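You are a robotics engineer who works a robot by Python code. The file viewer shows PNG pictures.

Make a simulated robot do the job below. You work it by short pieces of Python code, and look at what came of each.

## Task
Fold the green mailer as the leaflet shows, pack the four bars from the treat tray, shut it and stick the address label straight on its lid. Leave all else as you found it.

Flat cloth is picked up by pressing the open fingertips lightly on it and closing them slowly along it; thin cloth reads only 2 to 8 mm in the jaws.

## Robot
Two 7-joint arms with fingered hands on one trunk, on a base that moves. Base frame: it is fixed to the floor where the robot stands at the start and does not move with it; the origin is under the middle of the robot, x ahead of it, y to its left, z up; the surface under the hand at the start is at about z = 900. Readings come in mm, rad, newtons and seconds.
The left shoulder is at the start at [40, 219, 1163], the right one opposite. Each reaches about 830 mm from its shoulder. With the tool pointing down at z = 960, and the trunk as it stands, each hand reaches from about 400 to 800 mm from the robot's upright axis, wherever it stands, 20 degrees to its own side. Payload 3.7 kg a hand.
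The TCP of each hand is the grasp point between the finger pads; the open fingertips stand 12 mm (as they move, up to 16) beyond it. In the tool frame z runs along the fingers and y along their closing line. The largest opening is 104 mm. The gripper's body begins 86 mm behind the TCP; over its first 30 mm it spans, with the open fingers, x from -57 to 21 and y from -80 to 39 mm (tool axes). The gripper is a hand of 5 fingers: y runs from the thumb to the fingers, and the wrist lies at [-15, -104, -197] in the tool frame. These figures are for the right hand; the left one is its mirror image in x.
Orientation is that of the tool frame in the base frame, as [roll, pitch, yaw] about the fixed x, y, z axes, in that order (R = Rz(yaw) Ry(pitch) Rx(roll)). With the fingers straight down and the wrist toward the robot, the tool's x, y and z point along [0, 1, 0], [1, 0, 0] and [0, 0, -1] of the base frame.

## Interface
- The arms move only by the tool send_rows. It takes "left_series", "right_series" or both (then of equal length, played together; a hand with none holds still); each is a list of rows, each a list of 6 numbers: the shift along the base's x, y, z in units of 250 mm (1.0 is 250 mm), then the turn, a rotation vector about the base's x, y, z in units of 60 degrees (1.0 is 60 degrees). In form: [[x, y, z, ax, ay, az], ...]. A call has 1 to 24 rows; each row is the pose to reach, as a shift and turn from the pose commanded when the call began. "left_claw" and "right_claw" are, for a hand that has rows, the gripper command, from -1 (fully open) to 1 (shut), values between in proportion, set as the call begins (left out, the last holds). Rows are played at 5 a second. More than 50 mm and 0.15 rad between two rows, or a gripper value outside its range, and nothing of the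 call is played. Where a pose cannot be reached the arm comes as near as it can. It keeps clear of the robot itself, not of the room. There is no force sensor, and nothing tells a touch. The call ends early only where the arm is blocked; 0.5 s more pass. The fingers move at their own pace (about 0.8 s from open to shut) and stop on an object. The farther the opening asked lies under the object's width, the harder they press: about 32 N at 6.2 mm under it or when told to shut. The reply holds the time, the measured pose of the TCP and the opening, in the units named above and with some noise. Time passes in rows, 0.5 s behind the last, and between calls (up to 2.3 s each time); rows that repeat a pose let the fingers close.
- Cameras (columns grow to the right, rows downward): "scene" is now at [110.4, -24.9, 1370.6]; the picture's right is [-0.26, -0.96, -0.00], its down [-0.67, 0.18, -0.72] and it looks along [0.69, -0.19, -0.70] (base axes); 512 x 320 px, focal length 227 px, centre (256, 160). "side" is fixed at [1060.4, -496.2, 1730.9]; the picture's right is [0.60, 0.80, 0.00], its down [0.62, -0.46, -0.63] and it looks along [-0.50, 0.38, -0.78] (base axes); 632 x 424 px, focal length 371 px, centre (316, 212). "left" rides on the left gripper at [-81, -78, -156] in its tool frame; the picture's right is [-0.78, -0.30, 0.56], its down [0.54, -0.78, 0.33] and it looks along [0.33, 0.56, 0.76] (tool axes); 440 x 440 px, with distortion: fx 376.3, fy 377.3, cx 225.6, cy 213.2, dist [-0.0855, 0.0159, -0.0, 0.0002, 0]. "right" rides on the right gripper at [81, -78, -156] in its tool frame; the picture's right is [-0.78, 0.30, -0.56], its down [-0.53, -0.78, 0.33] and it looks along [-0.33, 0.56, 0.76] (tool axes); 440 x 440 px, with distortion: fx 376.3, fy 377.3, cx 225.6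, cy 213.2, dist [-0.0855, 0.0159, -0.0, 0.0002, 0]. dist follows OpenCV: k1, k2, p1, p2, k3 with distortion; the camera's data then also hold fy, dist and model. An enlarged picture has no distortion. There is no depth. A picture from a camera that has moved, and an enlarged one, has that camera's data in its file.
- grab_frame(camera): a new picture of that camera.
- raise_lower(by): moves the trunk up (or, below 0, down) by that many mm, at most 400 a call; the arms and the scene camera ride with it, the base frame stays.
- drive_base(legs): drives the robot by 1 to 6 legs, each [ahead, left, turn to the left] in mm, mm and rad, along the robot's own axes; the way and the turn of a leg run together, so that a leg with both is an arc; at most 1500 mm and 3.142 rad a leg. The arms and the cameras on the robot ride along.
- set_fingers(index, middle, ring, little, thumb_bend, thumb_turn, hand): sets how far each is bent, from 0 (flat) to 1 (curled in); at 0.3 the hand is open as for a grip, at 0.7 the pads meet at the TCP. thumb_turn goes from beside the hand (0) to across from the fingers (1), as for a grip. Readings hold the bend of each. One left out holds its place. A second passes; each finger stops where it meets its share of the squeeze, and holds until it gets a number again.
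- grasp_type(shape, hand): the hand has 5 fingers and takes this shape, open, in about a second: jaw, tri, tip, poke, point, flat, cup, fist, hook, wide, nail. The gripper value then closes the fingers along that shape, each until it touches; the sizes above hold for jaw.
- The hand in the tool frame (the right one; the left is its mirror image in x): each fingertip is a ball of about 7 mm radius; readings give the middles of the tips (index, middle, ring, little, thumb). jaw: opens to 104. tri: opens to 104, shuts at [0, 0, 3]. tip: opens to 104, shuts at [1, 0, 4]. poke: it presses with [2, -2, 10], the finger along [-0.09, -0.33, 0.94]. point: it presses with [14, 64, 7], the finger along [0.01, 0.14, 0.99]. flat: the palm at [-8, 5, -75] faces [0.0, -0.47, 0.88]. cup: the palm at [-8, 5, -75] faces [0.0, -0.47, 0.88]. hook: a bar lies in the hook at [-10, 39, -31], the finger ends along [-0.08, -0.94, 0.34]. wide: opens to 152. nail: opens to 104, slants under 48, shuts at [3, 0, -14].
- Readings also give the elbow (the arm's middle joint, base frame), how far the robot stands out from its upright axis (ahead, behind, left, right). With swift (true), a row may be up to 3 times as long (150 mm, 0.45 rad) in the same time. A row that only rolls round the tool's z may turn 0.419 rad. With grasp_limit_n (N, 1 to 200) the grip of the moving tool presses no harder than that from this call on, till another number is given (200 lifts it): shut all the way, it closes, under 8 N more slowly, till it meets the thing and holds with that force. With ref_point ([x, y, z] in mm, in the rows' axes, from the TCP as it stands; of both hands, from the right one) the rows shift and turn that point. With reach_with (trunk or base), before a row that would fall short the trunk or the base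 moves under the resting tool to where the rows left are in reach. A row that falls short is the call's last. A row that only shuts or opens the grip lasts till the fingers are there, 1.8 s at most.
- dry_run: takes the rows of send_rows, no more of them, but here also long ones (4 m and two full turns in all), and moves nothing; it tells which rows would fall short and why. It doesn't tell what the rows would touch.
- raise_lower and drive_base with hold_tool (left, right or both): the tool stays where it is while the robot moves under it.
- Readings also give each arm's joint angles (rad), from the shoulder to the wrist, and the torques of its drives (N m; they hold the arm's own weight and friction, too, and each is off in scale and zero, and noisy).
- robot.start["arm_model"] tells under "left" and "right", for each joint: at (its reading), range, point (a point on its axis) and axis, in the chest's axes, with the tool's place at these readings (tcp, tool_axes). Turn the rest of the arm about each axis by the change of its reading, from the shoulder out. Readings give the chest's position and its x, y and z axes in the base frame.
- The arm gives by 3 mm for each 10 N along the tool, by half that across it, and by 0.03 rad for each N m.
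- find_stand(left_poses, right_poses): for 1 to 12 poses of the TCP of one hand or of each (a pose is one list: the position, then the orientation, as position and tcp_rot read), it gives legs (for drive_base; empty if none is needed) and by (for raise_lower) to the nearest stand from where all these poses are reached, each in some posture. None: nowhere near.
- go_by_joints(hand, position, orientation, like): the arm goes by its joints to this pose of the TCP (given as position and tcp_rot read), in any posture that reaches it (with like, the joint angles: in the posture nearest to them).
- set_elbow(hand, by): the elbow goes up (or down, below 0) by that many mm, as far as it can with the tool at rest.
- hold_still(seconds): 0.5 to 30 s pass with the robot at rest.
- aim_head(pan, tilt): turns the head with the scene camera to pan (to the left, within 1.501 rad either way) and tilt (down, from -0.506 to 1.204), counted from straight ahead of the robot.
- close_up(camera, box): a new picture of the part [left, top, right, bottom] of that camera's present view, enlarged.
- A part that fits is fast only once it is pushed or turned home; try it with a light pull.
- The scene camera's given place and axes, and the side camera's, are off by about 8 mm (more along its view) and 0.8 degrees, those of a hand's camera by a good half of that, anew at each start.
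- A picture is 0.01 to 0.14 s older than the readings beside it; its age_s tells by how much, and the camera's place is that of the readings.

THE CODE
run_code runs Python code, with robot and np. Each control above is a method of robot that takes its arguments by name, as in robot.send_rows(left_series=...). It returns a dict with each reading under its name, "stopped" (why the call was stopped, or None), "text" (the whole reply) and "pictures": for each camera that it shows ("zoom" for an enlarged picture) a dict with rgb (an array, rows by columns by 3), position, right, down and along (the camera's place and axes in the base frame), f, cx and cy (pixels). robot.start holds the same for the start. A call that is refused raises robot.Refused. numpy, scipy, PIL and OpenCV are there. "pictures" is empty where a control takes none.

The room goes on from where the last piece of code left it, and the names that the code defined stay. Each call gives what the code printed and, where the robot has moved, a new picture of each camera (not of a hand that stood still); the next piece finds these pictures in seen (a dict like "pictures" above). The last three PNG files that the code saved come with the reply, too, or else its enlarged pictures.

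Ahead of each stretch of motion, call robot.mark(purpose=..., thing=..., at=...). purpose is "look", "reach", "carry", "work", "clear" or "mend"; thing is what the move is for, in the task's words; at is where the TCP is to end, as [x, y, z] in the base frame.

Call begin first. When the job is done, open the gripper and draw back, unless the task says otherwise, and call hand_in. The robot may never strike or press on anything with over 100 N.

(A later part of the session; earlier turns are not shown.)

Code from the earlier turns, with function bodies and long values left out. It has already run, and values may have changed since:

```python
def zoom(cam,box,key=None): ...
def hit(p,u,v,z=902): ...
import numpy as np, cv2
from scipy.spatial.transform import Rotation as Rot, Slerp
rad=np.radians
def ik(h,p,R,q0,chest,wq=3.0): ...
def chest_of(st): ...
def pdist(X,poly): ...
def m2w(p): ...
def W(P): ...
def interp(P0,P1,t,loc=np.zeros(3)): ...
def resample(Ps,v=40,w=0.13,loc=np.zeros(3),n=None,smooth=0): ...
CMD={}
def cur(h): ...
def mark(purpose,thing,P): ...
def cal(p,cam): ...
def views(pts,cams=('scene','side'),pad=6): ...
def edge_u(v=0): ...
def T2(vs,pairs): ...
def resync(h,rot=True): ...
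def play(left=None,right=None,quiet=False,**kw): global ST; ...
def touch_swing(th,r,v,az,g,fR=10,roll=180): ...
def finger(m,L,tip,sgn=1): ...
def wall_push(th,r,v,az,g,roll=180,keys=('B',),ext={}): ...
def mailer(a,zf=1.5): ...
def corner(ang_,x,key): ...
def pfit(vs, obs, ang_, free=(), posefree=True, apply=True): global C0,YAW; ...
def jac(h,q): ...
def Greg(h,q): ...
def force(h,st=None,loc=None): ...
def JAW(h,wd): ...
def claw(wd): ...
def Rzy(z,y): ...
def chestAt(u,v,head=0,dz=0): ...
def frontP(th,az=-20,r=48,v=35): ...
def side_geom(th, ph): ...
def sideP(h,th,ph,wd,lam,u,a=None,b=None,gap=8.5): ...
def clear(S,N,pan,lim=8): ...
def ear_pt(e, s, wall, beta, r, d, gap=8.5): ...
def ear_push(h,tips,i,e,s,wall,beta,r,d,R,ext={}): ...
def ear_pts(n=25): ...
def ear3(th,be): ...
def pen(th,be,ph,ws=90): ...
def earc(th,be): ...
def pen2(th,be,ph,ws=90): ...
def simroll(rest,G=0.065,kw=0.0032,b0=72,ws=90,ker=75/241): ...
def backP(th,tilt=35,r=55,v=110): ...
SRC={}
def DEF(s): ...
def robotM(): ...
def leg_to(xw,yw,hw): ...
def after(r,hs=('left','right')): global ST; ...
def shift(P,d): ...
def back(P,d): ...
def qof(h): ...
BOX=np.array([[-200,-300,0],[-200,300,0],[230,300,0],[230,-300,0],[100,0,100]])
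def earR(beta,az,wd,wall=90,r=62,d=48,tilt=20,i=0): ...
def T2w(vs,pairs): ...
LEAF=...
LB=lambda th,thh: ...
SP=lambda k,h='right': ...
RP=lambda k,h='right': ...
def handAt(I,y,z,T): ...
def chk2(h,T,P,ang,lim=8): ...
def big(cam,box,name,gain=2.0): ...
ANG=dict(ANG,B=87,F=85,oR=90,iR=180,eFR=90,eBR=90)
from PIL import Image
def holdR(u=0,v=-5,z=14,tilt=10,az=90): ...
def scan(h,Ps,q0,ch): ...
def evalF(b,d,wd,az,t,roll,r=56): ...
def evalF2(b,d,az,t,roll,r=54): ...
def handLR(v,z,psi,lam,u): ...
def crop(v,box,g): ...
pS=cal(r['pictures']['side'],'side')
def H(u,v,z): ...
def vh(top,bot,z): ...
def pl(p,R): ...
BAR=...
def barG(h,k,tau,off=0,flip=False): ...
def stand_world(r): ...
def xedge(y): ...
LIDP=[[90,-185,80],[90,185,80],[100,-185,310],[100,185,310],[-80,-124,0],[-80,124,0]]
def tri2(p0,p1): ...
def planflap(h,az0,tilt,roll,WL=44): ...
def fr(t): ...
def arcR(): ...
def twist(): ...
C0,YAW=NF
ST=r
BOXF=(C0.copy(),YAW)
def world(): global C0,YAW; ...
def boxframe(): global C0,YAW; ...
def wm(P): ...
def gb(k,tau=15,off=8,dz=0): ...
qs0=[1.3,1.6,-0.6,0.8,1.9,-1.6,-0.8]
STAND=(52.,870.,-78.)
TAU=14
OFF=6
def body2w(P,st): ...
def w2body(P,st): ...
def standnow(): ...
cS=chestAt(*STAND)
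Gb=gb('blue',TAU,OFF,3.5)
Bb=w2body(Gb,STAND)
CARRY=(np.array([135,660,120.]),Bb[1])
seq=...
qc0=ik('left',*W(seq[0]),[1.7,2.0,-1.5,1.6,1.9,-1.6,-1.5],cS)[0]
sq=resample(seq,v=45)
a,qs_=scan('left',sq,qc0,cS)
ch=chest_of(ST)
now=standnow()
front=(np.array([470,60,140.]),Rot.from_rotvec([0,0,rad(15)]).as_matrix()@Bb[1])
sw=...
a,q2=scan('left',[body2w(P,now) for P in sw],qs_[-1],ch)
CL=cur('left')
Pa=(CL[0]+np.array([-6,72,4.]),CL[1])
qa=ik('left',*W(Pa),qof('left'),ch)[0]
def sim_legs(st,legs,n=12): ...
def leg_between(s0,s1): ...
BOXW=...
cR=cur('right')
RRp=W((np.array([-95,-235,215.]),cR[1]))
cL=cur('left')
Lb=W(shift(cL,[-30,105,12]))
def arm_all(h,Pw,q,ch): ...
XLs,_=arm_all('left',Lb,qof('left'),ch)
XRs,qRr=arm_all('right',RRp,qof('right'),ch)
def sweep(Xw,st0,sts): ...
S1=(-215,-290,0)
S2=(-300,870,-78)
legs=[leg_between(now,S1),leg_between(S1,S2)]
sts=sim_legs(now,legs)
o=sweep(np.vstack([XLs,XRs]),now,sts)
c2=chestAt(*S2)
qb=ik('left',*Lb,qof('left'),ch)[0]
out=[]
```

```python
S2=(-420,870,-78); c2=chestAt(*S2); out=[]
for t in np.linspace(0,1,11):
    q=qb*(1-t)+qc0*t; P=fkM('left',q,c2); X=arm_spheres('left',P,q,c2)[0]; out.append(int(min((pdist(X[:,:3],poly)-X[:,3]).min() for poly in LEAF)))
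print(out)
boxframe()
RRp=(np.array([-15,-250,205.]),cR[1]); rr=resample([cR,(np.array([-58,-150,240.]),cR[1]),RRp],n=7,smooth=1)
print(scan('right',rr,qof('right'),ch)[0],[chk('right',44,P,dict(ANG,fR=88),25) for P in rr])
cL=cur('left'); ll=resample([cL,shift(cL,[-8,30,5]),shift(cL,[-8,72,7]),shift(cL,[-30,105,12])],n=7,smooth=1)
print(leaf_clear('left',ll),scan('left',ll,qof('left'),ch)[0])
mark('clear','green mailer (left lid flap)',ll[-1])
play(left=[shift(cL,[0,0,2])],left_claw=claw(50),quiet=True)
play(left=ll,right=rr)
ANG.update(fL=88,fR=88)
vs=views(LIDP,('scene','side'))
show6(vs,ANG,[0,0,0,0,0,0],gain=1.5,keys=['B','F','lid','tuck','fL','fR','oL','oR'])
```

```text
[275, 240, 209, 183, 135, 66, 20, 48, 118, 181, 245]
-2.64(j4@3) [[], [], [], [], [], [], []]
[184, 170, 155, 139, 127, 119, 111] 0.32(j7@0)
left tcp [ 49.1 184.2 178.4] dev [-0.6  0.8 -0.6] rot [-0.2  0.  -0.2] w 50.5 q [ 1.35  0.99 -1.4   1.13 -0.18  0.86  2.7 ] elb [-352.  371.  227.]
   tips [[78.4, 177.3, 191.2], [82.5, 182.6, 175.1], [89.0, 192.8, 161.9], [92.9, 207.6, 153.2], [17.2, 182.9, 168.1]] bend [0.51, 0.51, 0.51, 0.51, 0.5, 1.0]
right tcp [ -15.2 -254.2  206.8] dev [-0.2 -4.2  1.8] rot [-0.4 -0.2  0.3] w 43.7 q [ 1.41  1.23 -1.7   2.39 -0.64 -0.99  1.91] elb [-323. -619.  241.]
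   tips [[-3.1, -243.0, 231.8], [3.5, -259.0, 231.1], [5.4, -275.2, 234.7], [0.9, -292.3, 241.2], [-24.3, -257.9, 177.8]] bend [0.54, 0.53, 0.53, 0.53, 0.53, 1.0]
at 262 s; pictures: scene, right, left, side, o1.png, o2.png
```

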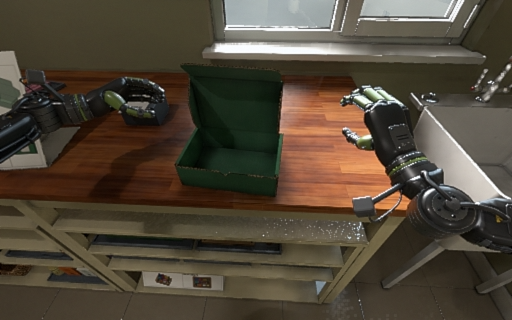

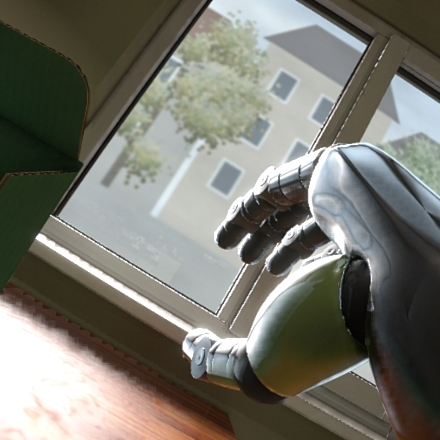

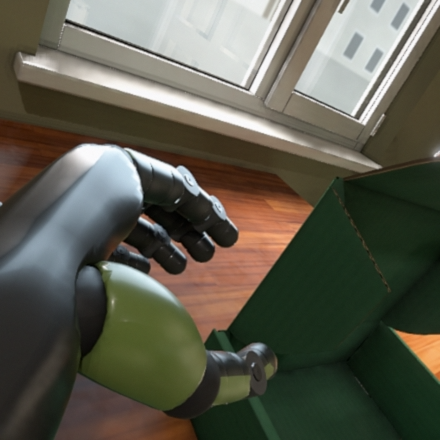

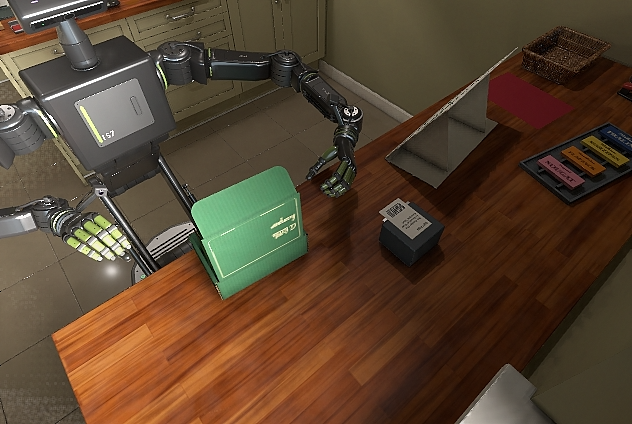

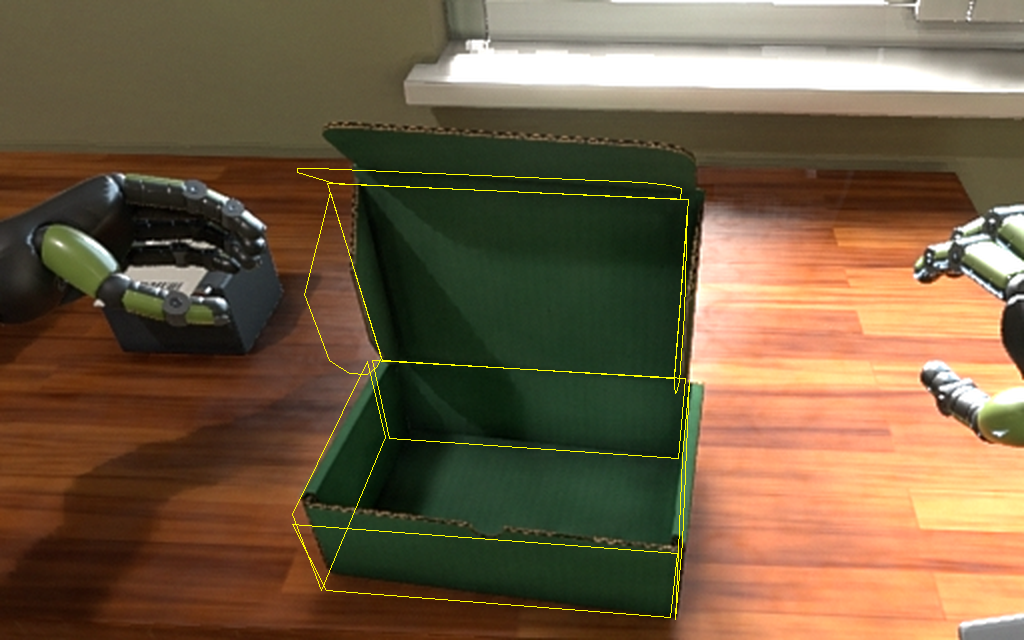

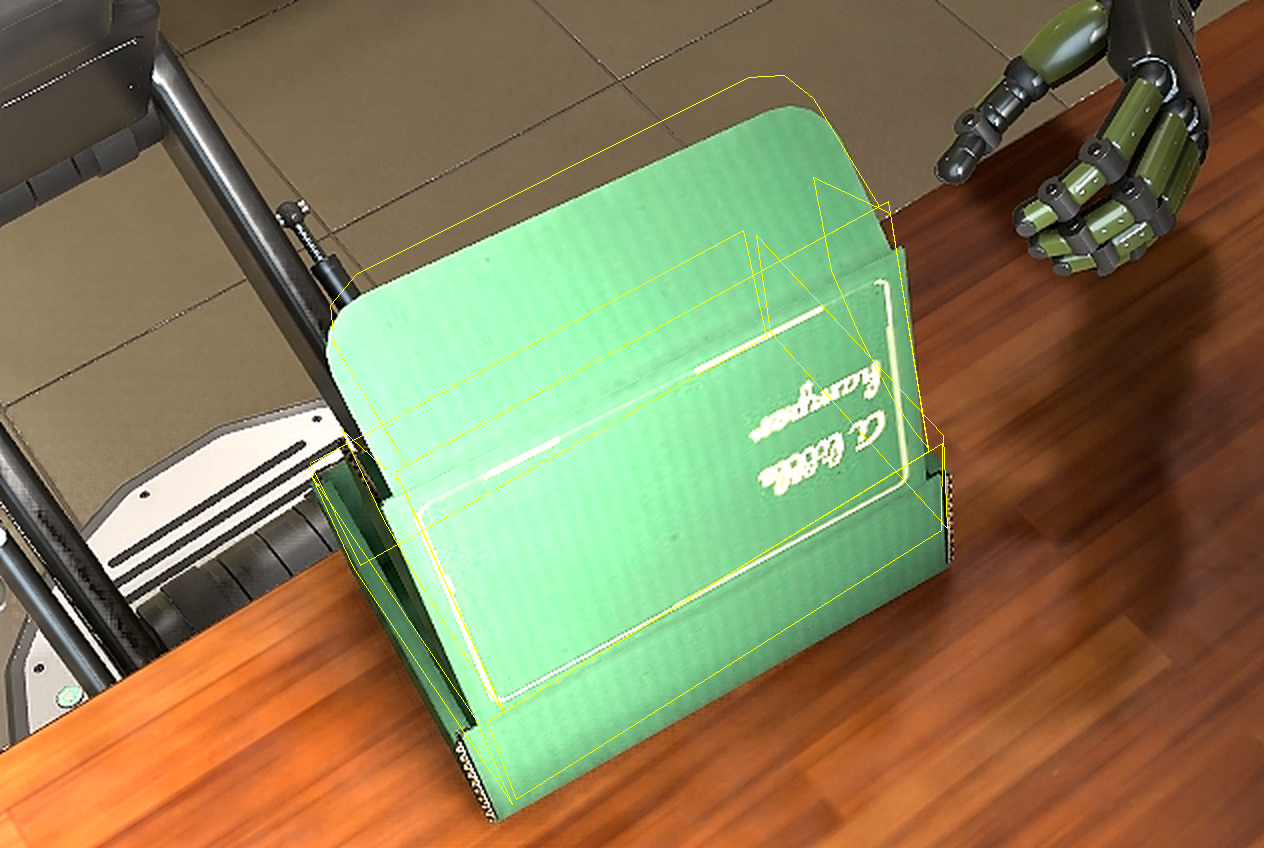

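```python
import inspect
print([k for k in SRC.keys()])
import dis
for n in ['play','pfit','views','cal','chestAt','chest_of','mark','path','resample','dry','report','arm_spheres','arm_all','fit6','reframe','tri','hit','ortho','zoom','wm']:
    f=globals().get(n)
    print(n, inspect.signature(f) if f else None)
print(ST['text'])
print(ANG)
r1=robot.grab_frame(camera='scene'); r2=robot.grab_frame(camera='side')
Image.fromarray(r1['pictures']['scene']['rgb']).resize((1024,640),Image.LANCZOS).save('a.png')
Image.fromarray(r2['pictures']['side']['rgb']).resize((1264,848),Image.LANCZOS).save('b.png')
```

```text
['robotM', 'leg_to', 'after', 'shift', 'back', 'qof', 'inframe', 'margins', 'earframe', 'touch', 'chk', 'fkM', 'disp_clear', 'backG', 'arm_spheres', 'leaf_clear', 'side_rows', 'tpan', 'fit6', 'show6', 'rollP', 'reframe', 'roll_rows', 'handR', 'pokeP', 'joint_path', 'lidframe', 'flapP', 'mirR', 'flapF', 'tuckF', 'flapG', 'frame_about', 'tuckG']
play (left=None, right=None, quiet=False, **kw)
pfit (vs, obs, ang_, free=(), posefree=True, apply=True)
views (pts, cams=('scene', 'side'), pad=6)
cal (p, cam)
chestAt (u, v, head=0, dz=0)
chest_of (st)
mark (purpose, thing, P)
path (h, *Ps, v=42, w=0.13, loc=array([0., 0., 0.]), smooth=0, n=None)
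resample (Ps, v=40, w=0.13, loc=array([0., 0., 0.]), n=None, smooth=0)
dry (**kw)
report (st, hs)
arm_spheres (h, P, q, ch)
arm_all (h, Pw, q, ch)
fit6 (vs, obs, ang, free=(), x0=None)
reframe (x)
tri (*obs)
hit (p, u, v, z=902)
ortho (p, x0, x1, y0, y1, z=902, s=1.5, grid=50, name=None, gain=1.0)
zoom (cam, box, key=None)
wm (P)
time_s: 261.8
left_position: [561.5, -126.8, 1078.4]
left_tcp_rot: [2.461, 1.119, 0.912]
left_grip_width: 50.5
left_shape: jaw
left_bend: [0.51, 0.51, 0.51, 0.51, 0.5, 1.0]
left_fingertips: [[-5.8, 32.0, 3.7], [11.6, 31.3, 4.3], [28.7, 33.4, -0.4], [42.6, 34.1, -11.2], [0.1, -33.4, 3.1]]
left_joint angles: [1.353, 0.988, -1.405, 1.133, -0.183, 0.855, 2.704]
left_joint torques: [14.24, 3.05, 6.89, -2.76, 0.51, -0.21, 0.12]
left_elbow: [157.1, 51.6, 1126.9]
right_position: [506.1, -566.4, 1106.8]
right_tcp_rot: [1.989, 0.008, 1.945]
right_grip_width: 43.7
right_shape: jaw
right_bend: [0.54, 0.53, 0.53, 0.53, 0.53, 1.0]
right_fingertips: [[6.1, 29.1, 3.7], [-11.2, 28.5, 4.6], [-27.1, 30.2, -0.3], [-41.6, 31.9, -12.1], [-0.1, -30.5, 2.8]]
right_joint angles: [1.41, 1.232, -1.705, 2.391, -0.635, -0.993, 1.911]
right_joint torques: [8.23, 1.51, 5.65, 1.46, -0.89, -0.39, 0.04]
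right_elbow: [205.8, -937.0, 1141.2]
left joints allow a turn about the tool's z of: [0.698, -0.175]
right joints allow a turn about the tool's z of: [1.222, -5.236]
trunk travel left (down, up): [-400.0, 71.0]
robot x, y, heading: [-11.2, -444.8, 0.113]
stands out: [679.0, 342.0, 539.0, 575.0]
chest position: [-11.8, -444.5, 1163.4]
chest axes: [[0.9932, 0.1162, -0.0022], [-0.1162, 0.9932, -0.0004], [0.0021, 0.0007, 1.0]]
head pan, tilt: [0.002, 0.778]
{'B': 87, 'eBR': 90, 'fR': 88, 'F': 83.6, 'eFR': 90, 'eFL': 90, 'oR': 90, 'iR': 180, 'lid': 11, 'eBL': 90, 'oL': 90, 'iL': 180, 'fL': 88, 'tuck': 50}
at 262 s; pictures: a.png, b.png
```

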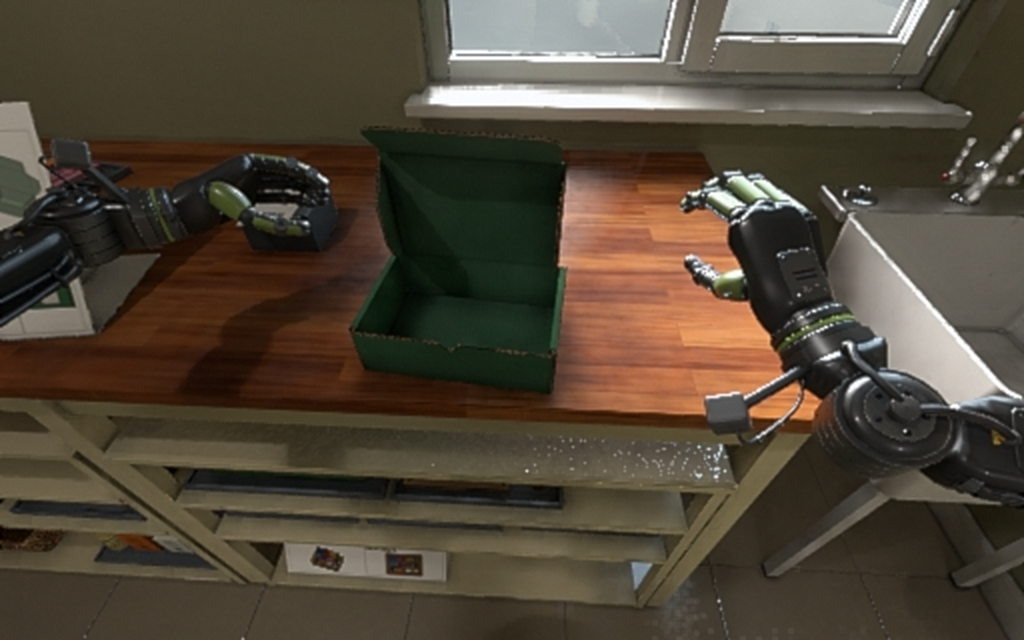

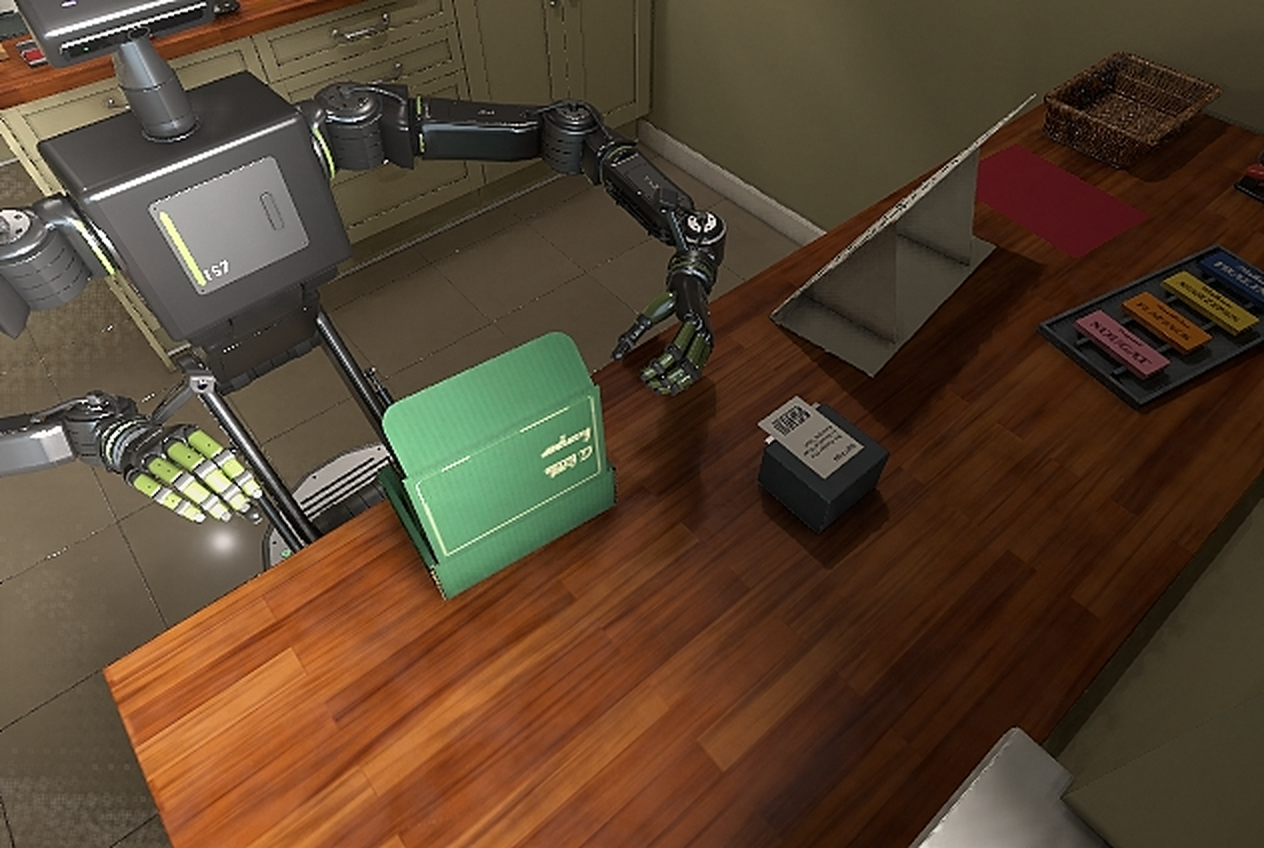

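```python
print(C0,np.degrees(YAW) if abs(YAW)<0.1 else YAW, BOXF)
pts=[(0,-130,0),(0,130,0),(170,-130,0),(170,130,0),(0,-130,80),(0,130,80),(100,-125,270),(100,125,270),(170,0,240)]
print(BOX[:3] if isinstance(BOX,(list,np.ndarray)) else BOX)
vs=views(list(BOX)+list(LIDP))
show6(vs,ANG,[0]*6,gain=1.6)
ch=chest_of(ST)
world()
XLw=arm_all('left',cur('left'),qof('left'),ch) if False else None
boxframe()
print(SRC['arm_spheres']); print(SRC['tpan']); print(SRC['fit6']); print(SRC['reframe'])
```

```text
[ 516.14 -311.97] 1.154020073589367 (array([ 516.14, -311.97]), np.float64(0.02014144991824171))
[[-200 -300    0]
 [-200  300    0]
 [ 230  300    0]]
(h, Pw, q, ch)
at 262 s; pictures: o1.png, o2.png
```

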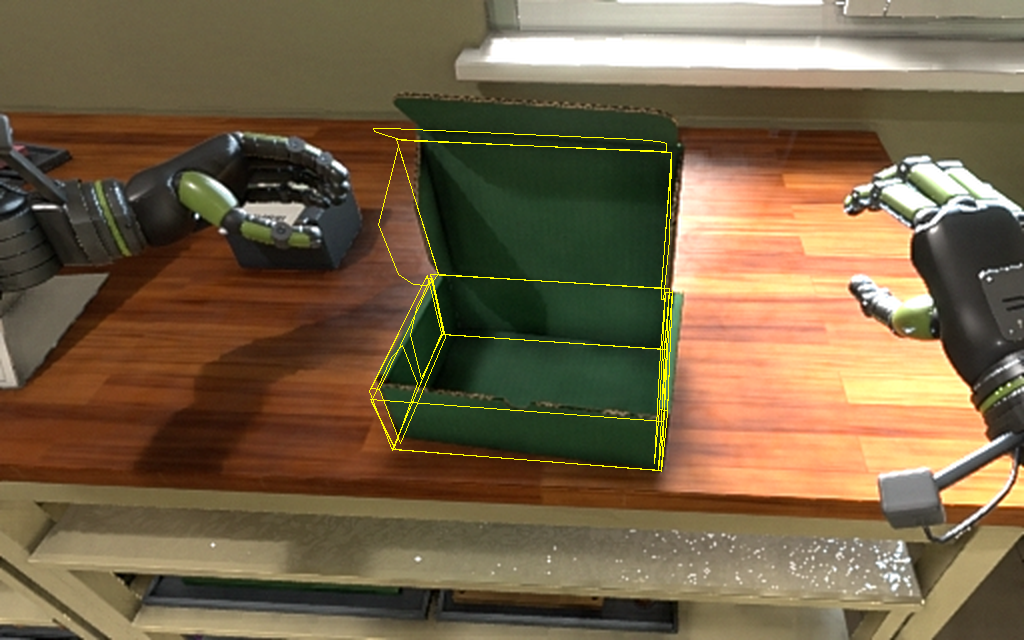

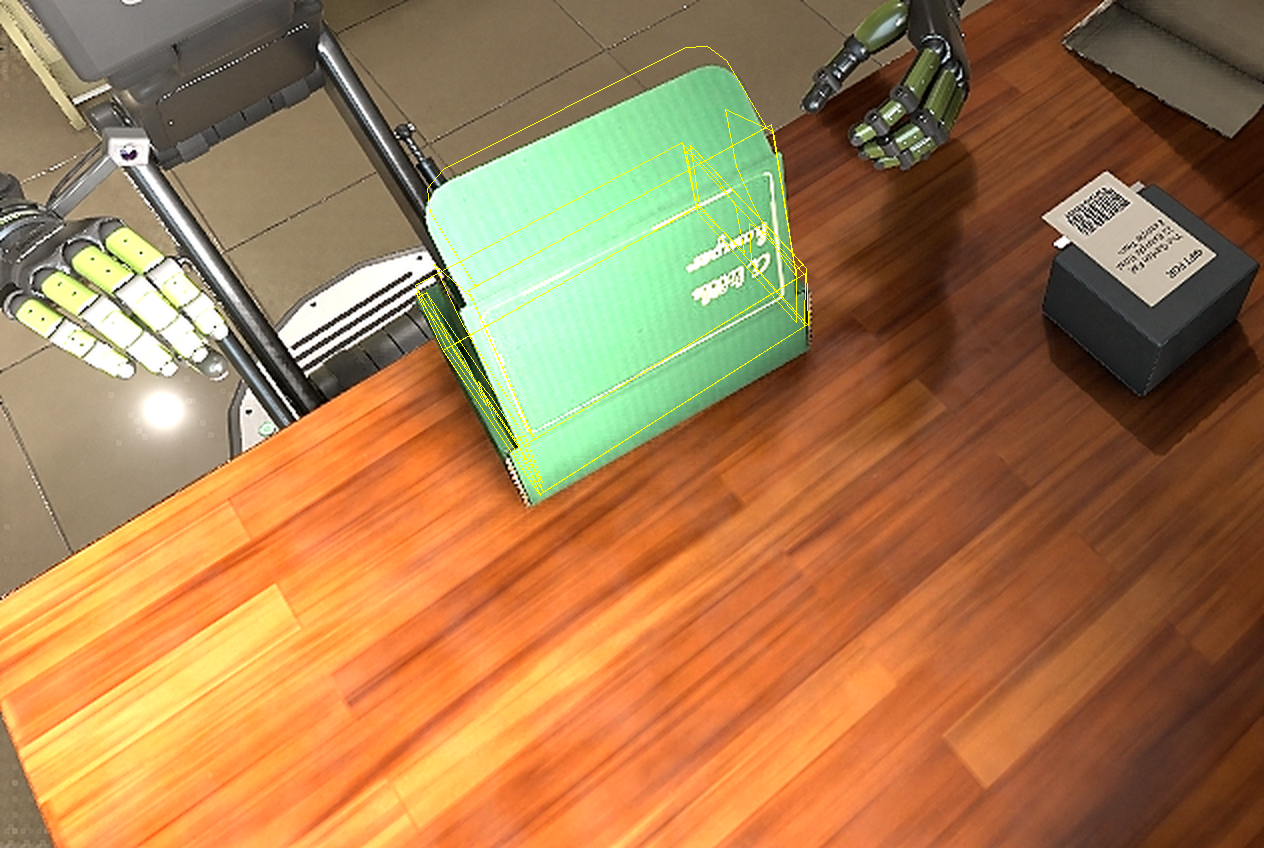

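```python
bp=[(u,v,z) for u in(-5,170) for v in(-135,135) for z in(0,80)]+[(100,-125,290),(100,125,290),(170,-120,235),(170,120,235)]
vs=views(bp)
for i,v in enumerate(vs):
    im=Image.fromarray(np.clip(v['rgb']*(2.0 if i==0 else 1.1),0,255).astype('uint8')); im.resize((im.width*2,im.height*2),Image.LANCZOS).save('o%d.png'%(i+1))
m=mailer(ANG)
for k in ['base','F','B','lid','tuck','fL','fR']: print(k,np.round(m[k]).astype(int).tolist())
```

```text
base [[-80, -124, 2], [80, -124, 2], [80, 124, 2], [-80, 124, 2]]
F [[-80, -120, 2], [-88, -120, 79], [-88, 120, 79], [-80, 120, 2]]
B [[80, -120, 2], [84, -120, 79], [84, 120, 79], [80, 120, 2]]
lid [[84, -112, 79], [62, -112, 232], [62, 112, 232], [84, 112, 79]]
tuck [[62, -108, 232], [18, -108, 260], [6, -102, 267], [1, -88, 270], [1, 88, 270], [6, 102, 267], [18, 108, 260], [62, 108, 232]]
fL [[83, 112, 82], [63, 112, 225], [-2, 115, 192], [6, 115, 137], [28, 114, 110], [53, 113, 89], [72, 113, 82]]
fR [[83, -112, 82], [63, -112, 225], [-2, -115, 192], [6, -115, 137], [28, -114, 110], [53, -113, 89], [72, -113, 82]]
at 262 s; pictures: o1.png, o2.png
```

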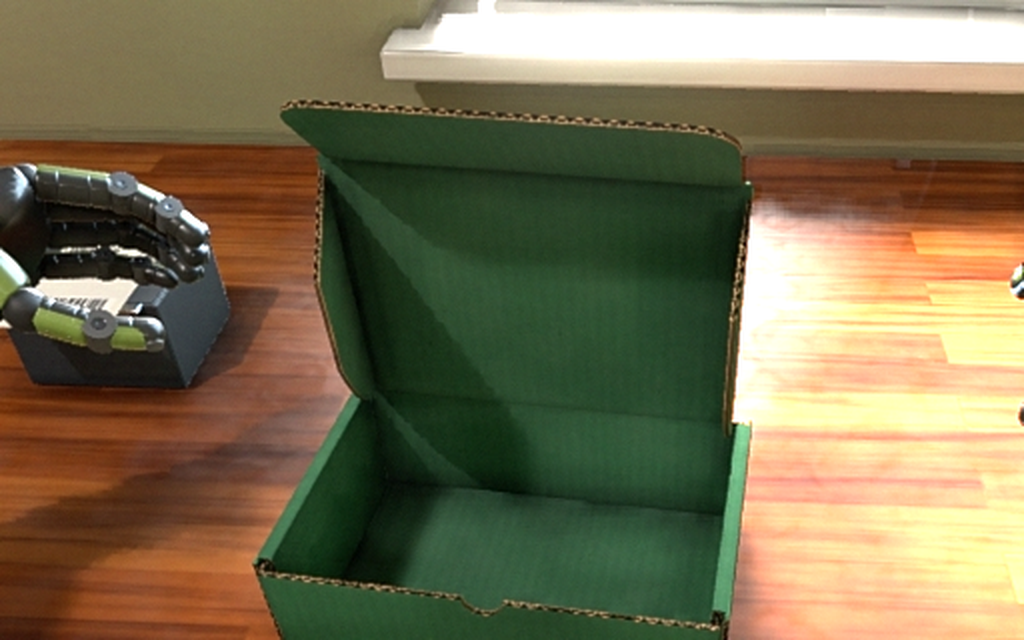

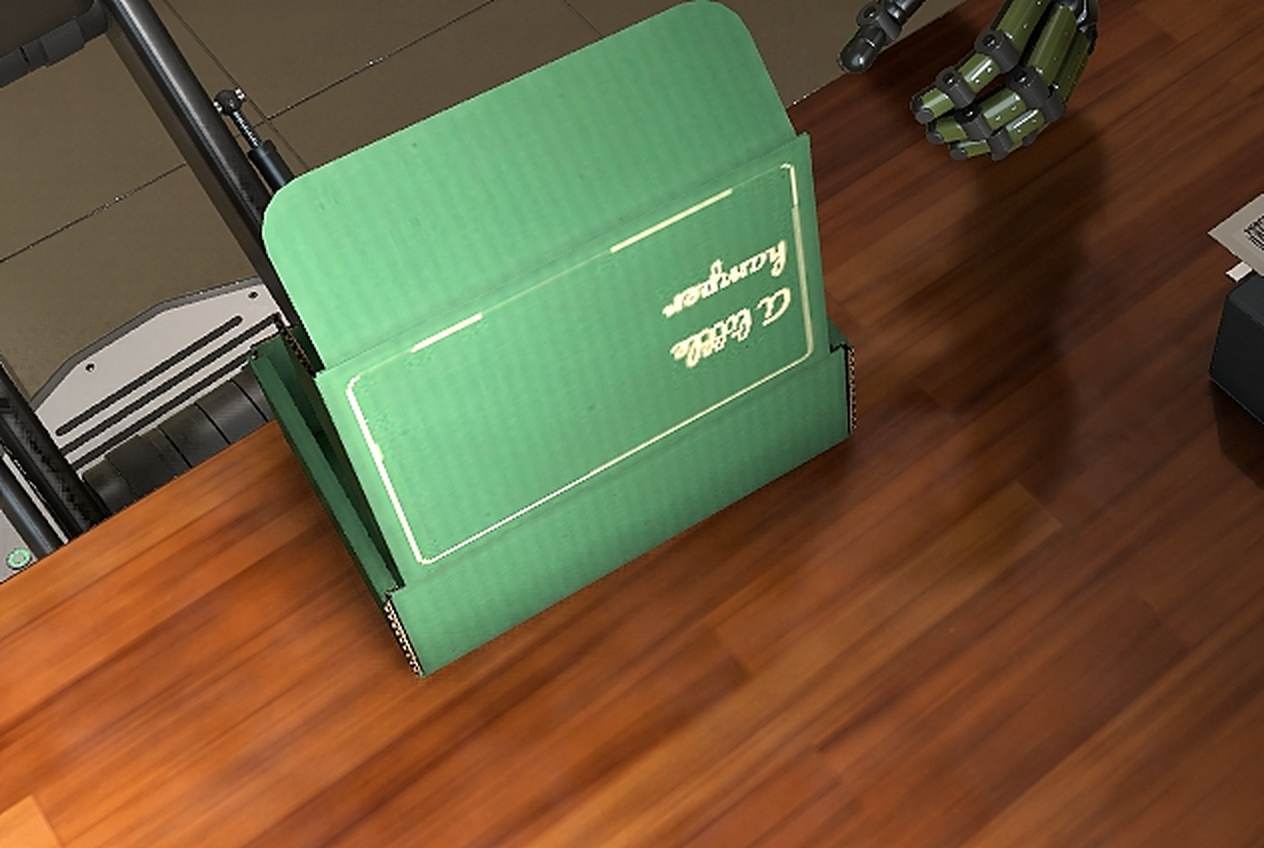

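```python
obs=[(0,('F',2),(262,570)),(0,('F',1),(722,627)),(0,('lid',1),(752,184)),(0,('lid',2),(318,155)),
(1,('base',1),(421,678)),(1,('base',2),(853,432)),(1,('lid',1),(315,375)),(1,('lid',2),(807,133)),(1,('tuck',3),(300,178)),(1,('tuck',4),(685,2)),(0,('tuck',3),(690,127)),(0,('tuck',4),(310,103))]
a,x=fit6(vs,obs,ANG,free=('lid','tuck'))
A2=pfit(vs,obs,ANG,free=('lid','tuck'))
print(A2 if isinstance(A2,dict) else type(A2))
print(C0,np.degrees(YAW))
show6(vs,A2 if isinstance(A2,dict) else a,[0]*6,gain=1.5)
```

```text
pose [11.9 -6.7 -0.1 -0.2 -0.  -3.4] {'lid': 8.6, 'tuck': 41.5} res [1.3 0.9 0.2 1.2 0.2 0.8 1.5 0.6 4.  0.9 2.9 1.9]
shift [11.87 -6.07 -3.4 ] {'lid': 8.7, 'tuck': 41.4} res [1.8 0.9 0.7 1.4 0.4 0.3 1.3 0.3 4.5 1.  3.4 1.5]
C0 [ 528.1 -317.8] yaw -2.24
{'B': 87, 'eBR': 90, 'fR': 88, 'F': 83.6, 'eFR': 90, 'eFL': 90, 'oR': 90, 'iR': 180, 'lid': 8.7, 'eBL': 90, 'oL': 90, 'iL': 180, 'fL': 88, 'tuck': 41.4}
[ 528.13 -317.8 ] -2.2448367962067164
at 262 s; pictures: o1.png, o2.png
```

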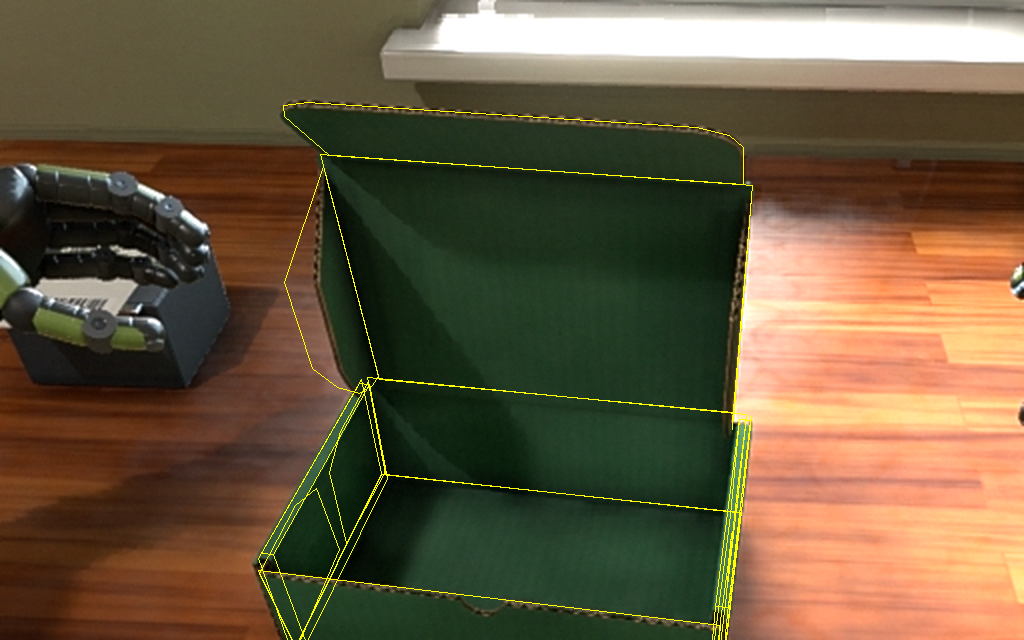

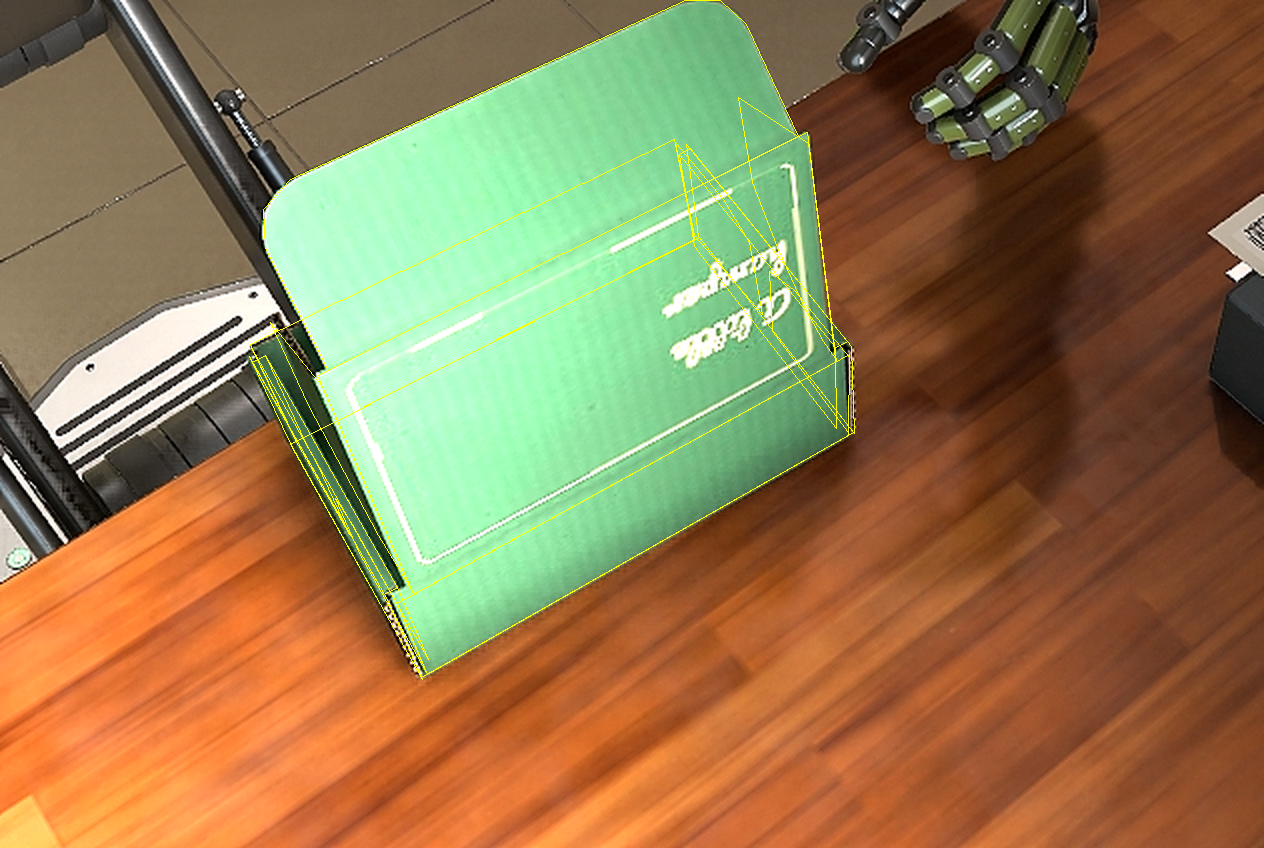

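```python
ANG=dict(A2,fL=102); BOXF=(C0.copy(),YAW)
ch=chest_of(ST); st0=standnow(); print(st0)
XLw,_=arm_all('left',W(cur('left')),qof('left'),ch); XRw,_=arm_all('right',W(cur('right')),qof('right'),ch)
print(BOXW)
for S2 in [(-470,870,-78),(-460,820,-78),(-450,780,-78)]:
    lg=leg_between(st0,S2); print(S2,np.round(lg,2),np.hypot(*lg[:2]))
    sts=sim_legs(st0,[lg],n=16)
    print(np.round(sts[::4]).tolist())
    print('L',sweep(XLw,st0,sts).T.tolist()); print('R',sweep(XRw,st0,sts).T.tolist())
print(qc0)
```

```text
(-11.2, -444.8, np.float64(6.474423084978302))
[array([[ 439.08, -434.05,  901.5 ],
       [ 430.39, -434.23,  979.01],
       [ 425.54, -193.27,  979.01],
       [ 434.23, -193.1 ,  901.5 ]]), array([[ 601.97, -422.77,  979.39],
       [ 580.54, -423.2 , 1131.89],
       [ 576.01, -198.25, 1131.89],
       [ 597.44, -197.81,  979.39]]), array([[ 580.45, -418.7 , 1131.89],
       [ 535.94, -419.6 , 1159.72],
       [ 523.95, -413.84, 1167.13],
       [ 518.58, -399.94, 1170.31],
       [ 515.03, -223.98, 1170.31],
       [ 519.84, -209.88, 1167.13],
       [ 531.59, -203.64, 1159.72],
       [ 576.1 , -202.74, 1131.89]]), array([[ 597.09, -197.82,  981.87],
       [ 576.92, -198.23, 1125.46],
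       [ 511.93, -197.13, 1092.09],
       [ 519.73, -196.97, 1036.64],
       [ 542.22, -197.16, 1009.5 ],
       [ 567.34, -197.42,  988.8 ],
       [ 585.43, -197.65,  982.25]]), array([[ 601.62, -422.77,  981.87],
       [ 581.45, -423.18, 1125.46],
       [ 516.56, -426.9 , 1092.09],
       [ 524.35, -426.74, 1036.64],
       [ 546.82, -425.64, 1009.5 ],
       [ 571.91, -424.37,  988.8 ],
       [ 589.97, -423.41,  982.25]]), array([[ 433.17, -190.12,  901.5 ],
       [ 594.14, -186.88,  901.5 ],
       [ 594.14, -186.88,  980.  ],
       [ 433.17, -190.12,  980.  ]]), array([[ 438.14, -437.07,  901.5 ],
       [ 599.11, -433.83,  901.5 ],
       [ 599.11, -433.83,  980.  ],
       [ 438.14, -437.07,  980.  ]])]
(-470, 870, -78) [-1250.96   875.96    -1.47] 1527.1580604113312
[[-11.0, -445.0, 6.0], [-306.0, -205.0, -15.0], [-495.0, 124.0, -36.0], [-552.0, 500.0, -57.0], [-470.0, 870.0, -78.0]]
L [[313, 331, 350, 370, 391, 412, 433, 452, 467, 477, 483, 484, 481, 473, 461, 446, 433], [-32, -16, 25, 89, 43, -36, -45, 23, 89, 142, 207, 275, 343, 409, 471, 530, 590], [-62, -124, -180, -231, -277, -317, -351, -378, -398, -412, -418, -417, -409, -394, -372, -344, -401], [0, 21, 47, 77, 111, 149, 197, 269, 344, 420, 498, 575, 652, 728, 802, 874, 943]]
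R [[927, 939, 952, 963, 974, 986, 1001, 1017, 1035, 1055, 1075, 1097, 1095, 1080, 1065, 1051, 1038], [318, 340, 368, 404, 447, 498, 551, 608, 662, 720, 787, 860, 937, 1017, 1099, 1174, 1238], [-11, -113, -210, -301, -387, -467, -562, -648, -725, -792, -849, -895, -930, -954, -966, -966, -984], [-594, -550, -496, -433, -363, -284, -199, -108, -11, 89, 194, 302, 411, 522, 633, 743, 851]]
(-460, 820, -78) [-1210.02   837.87    -1.47] 1471.7934815088445
[[-11.0, -445.0, 6.0], [-296.0, -216.0, -15.0], [-480.0, 101.0, -36.0], [-537.0, 463.0, -57.0], [-460.0, 820.0, -78.0]]
L [[313, 331, 349, 367, 386, 405, 425, 443, 457, 468, 474, 476, 474, 467, 457, 442, 426], [-32, -18, 21, 82, 52, -25, -41, 11, 83, 131, 194, 262, 330, 396, 459, 518, 575], [-62, -121, -175, -224, -268, -306, -338, -364, -384, -397, -403, -402, -394, -380, -359, -332, -391], [0, 19, 43, 70, 101, 136, 180, 250, 321, 394, 467, 541, 615, 688, 759, 827, 893]]
R [[927, 939, 952, 966, 977, 990, 1003, 1019, 1035, 1053, 1072, 1091, 1087, 1073, 1056, 1039, 1022], [318, 341, 370, 406, 449, 499, 554, 609, 669, 724, 787, 857, 931, 1008, 1087, 1163, 1229], [-11, -110, -204, -294, -377, -456, -549, -634, -710, -777, -834, -880, -916, -940, -953, -954, -974], [-594, -552, -500, -441, -373, -298, -216, -128, -35, 62, 164, 268, 374, 482, 589, 696, 801]]
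(-450, 780, -78) [-1175.48   808.69    -1.47] 1426.7917011551406
[[-11.0, -445.0, 6.0], [-288.0, -223.0, -15.0], [-467.0, 83.0, -36.0], [-524.0, 433.0, -57.0], [-450.0, 780.0, -78.0]]
L [[313, 330, 347, 365, 382, 400, 418, 435, 449, 459, 466, 468, 467, 461, 452, 439, 422], [-32, -19, 18, 76, 60, -12, -28, 6, 79, 122, 183, 250, 318, 384, 448, 508, 564], [-62, -119, -170, -218, -260, -297, -327, -352, -371, -383, -389, -388, -381, -367, -347, -321, -381], [0, 17, 39, 64, 93, 125, 168, 234, 303, 373, 444, 515, 586, 655, 724, 790, 853]]
R [[927, 939, 952, 965, 980, 992, 1005, 1019, 1035, 1051, 1068, 1084, 1080, 1067, 1047, 1028, 1009], [318, 342, 372, 407, 450, 499, 557, 609, 671, 727, 788, 855, 926, 1001, 1077, 1153, 1213], [-11, -108, -200, -287, -369, -446, -538, -622, -697, -764, -820, -867, -902, -927, -941, -943, -964], [-594, -553, -504, -446, -381, -308, -228, -143, -53, 41, 140, 242, 345, 449, 554, 658, 760]]
[ 1.81  2.35 -1.4   1.65  1.89 -1.41 -1.12]
at 262 s; pictures: none, as the robot has not moved
```

```python
print(cur('left')[0],W(cur('left'))[0],ST['left_position'],CMD['left'][0])
print(np.round(XLw[np.argsort(XLw[:,1])[:6]]))
d=np.array([pdist(XLw[:,:3],p)-XLw[:,3] for p in BOXW]); i,j=np.unravel_index(d.argmin(),d.shape); print(i,j,XLw[j],d.min(),len(XLw))
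print(np.round(XLw[-13:]))
r=ik('left',*W(cur('left')),qof('left'),ch); print(np.round(np.array(r[3])),r[0],r[1])
```

```text
[ 26.56 191.43 179.01] [ 562.16 -127.56 1079.01] [561.5, -126.8, 1078.4] [ 562.16 -127.56 1079.01]
[[1119. -478. 1092.    7.]
 [1124. -472. 1077.    7.]
 [1120. -471. 1096.    8.]
 [1049. -470. 1067.    8.]
 [1126. -466. 1080.    8.]
 [1121. -464. 1099.    8.]]
2 108 [ 553.66 -306.61 1124.42   52.  ] -32.66251310326548 116
[[ 312. -270. 1141.   52.]
 [ 361. -277. 1138.   52.]
 [ 409. -284. 1135.   52.]
 [ 457. -292. 1131.   52.]
 [ 505. -299. 1128.   52.]
 [ 554. -307. 1124.   52.]
 [ 602. -314. 1121.   52.]
 [  -1. -222. 1164.   62.]
 [  54. -190. 1157.   62.]
 [ 108. -158. 1149.   62.]
 [ 163. -126. 1142.   62.]
 [ 217.  -94. 1135.   62.]
 [ 272.  -62. 1128.   62.]]
[[   7. -290. 1164.]
 [  -1. -222. 1164.]
 [  42. -137. 1154.]
 [ 159.   51. 1131.]
 [ 253.   69. 1121.]
 [ 451.   65. 1104.]
 [ 486.   23. 1098.]] [ 1.39  0.98 -1.47  1.12 -0.14  0.85  2.68] 0.000628304191897084
at 262 s; pictures: none, as the robot has not moved
```

```python
boxframe(); m=mailer(ANG)
BOXW=[np.array([m2w(p) for p in m[k]]) for k in ['F','B','lid','tuck','fL','fR','oL','oR']]
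world()
XLw,_=arm_all('left',W(cur('left')),qof('left'),ch); XRw,_=arm_all('right',W(cur('right')),qof('right'),ch)
for S2 in [(-470,830,-78),(-450,780,-78)]:
    lg=leg_between(st0,S2); print(S2,np.round(lg,2),np.hypot(*lg[:2]))
    sts=sim_legs(st0,[lg],n=16)
    print('L',sweep(XLw,st0,sts).T.tolist()); print('R',sweep(XRw,st0,sts).T.tolist())
    # joint path at S2
    ch2=(np.array([S2[0],S2[1],1163.4]),Rot.from_euler('z',S2[2],degrees=True).as_matrix())
    print(type(ch),[np.shape(c) for c in ch])
print(chestAt(-470,830,-78))
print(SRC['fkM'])
```

```text
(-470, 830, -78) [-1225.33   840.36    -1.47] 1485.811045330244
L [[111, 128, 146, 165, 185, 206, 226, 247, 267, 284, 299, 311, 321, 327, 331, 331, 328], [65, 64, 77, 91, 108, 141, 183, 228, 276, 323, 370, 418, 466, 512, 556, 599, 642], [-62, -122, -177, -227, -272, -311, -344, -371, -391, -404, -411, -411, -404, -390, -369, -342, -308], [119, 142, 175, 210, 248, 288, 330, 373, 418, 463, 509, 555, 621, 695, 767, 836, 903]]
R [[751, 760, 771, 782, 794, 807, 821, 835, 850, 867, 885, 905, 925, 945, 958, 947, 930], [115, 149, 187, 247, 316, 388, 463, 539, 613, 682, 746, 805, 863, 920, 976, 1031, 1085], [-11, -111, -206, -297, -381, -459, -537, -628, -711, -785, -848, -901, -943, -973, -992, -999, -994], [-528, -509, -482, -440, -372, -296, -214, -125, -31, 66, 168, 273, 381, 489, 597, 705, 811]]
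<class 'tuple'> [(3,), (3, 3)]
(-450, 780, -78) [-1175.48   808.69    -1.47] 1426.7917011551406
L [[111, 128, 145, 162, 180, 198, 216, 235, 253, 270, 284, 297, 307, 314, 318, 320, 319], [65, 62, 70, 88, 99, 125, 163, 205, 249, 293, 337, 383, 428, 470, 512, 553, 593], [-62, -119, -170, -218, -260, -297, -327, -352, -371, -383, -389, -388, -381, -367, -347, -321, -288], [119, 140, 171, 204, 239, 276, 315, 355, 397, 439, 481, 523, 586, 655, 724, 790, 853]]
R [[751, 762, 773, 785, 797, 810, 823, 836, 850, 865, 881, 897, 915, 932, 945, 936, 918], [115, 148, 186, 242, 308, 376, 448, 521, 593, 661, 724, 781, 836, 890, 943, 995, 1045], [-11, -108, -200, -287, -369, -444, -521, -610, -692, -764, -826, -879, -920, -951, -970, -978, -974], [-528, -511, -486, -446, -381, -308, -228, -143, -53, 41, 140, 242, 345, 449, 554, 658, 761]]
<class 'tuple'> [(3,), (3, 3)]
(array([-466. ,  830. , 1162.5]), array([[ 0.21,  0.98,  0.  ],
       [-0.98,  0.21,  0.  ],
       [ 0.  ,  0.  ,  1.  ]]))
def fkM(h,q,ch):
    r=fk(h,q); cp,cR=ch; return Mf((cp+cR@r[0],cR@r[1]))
at 262 s; pictures: none, as the robot has not moved
```

```python
S2=(-470,830,-78)
Pc2=body2w(CARRY,S2)
robot.mark(purpose='reach',thing='bars on the treat tray',at=[float(v) for v in body2w(w2body(W(cur('left')),st0),S2)[0]])
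r=robot.drive_base(legs=[leg_between(st0,S2)]); after(r); print(standnow(),r['stopped'])
x,y,h=standnow(); pan=np.arctan2(730-y,860-x)-rad(h); print(pan)
r=robot.aim_head(pan=float(min(pan,1.35)),tilt=0.45); after(r)
print(ST['head pan, tilt'],ST['left_position'])
```

```text
resync left [0.8 1.4 0.3]
resync right [ 1.   0.5 -0.7]
(-481.7, 836.8, np.float64(-77.75037279925272)) None
1.277566979556148
resync left [ 0.  -0.3  0.4]
resync right [0.  0.6 0. ]
[1.276, 0.449] [-115.2, 295.4, 1079.3]
at 271 s; pictures: scene, right, left, side
```

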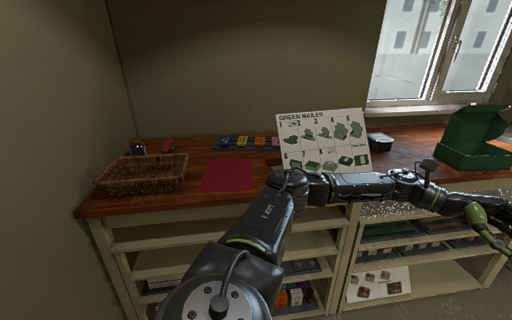

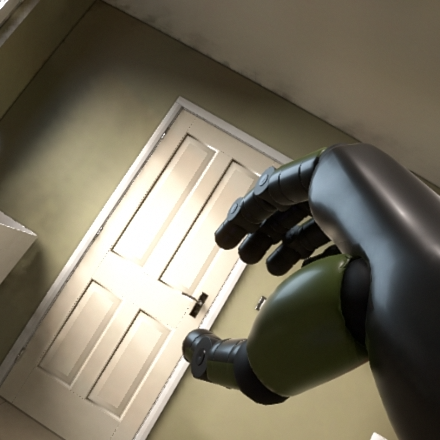

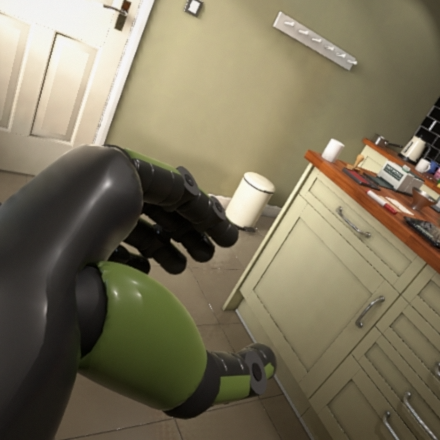

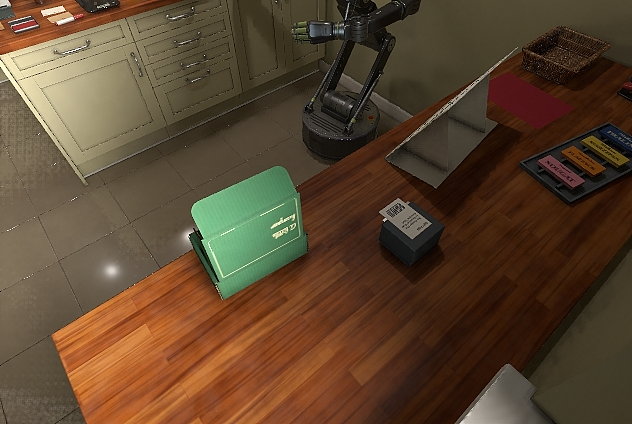

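```python
pH=big('scene',[208,120,293,173],'a.png',gain=2.2)
pT2=big('side',[515,115,632,205],'b.png',gain=1.8)
print(pH['position'],pH['f'],pT2['f'],pH['rgb'].shape,pT2['rgb'].shape)
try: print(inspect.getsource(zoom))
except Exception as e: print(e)
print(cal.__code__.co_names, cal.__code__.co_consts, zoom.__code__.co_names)
```

```text
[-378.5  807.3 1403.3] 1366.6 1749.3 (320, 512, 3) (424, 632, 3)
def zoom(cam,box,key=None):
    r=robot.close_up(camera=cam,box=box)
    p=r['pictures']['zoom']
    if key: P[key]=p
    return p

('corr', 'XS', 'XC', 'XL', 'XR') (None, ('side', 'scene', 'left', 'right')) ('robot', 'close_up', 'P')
at 271 s; pictures: a.png, b.png
```

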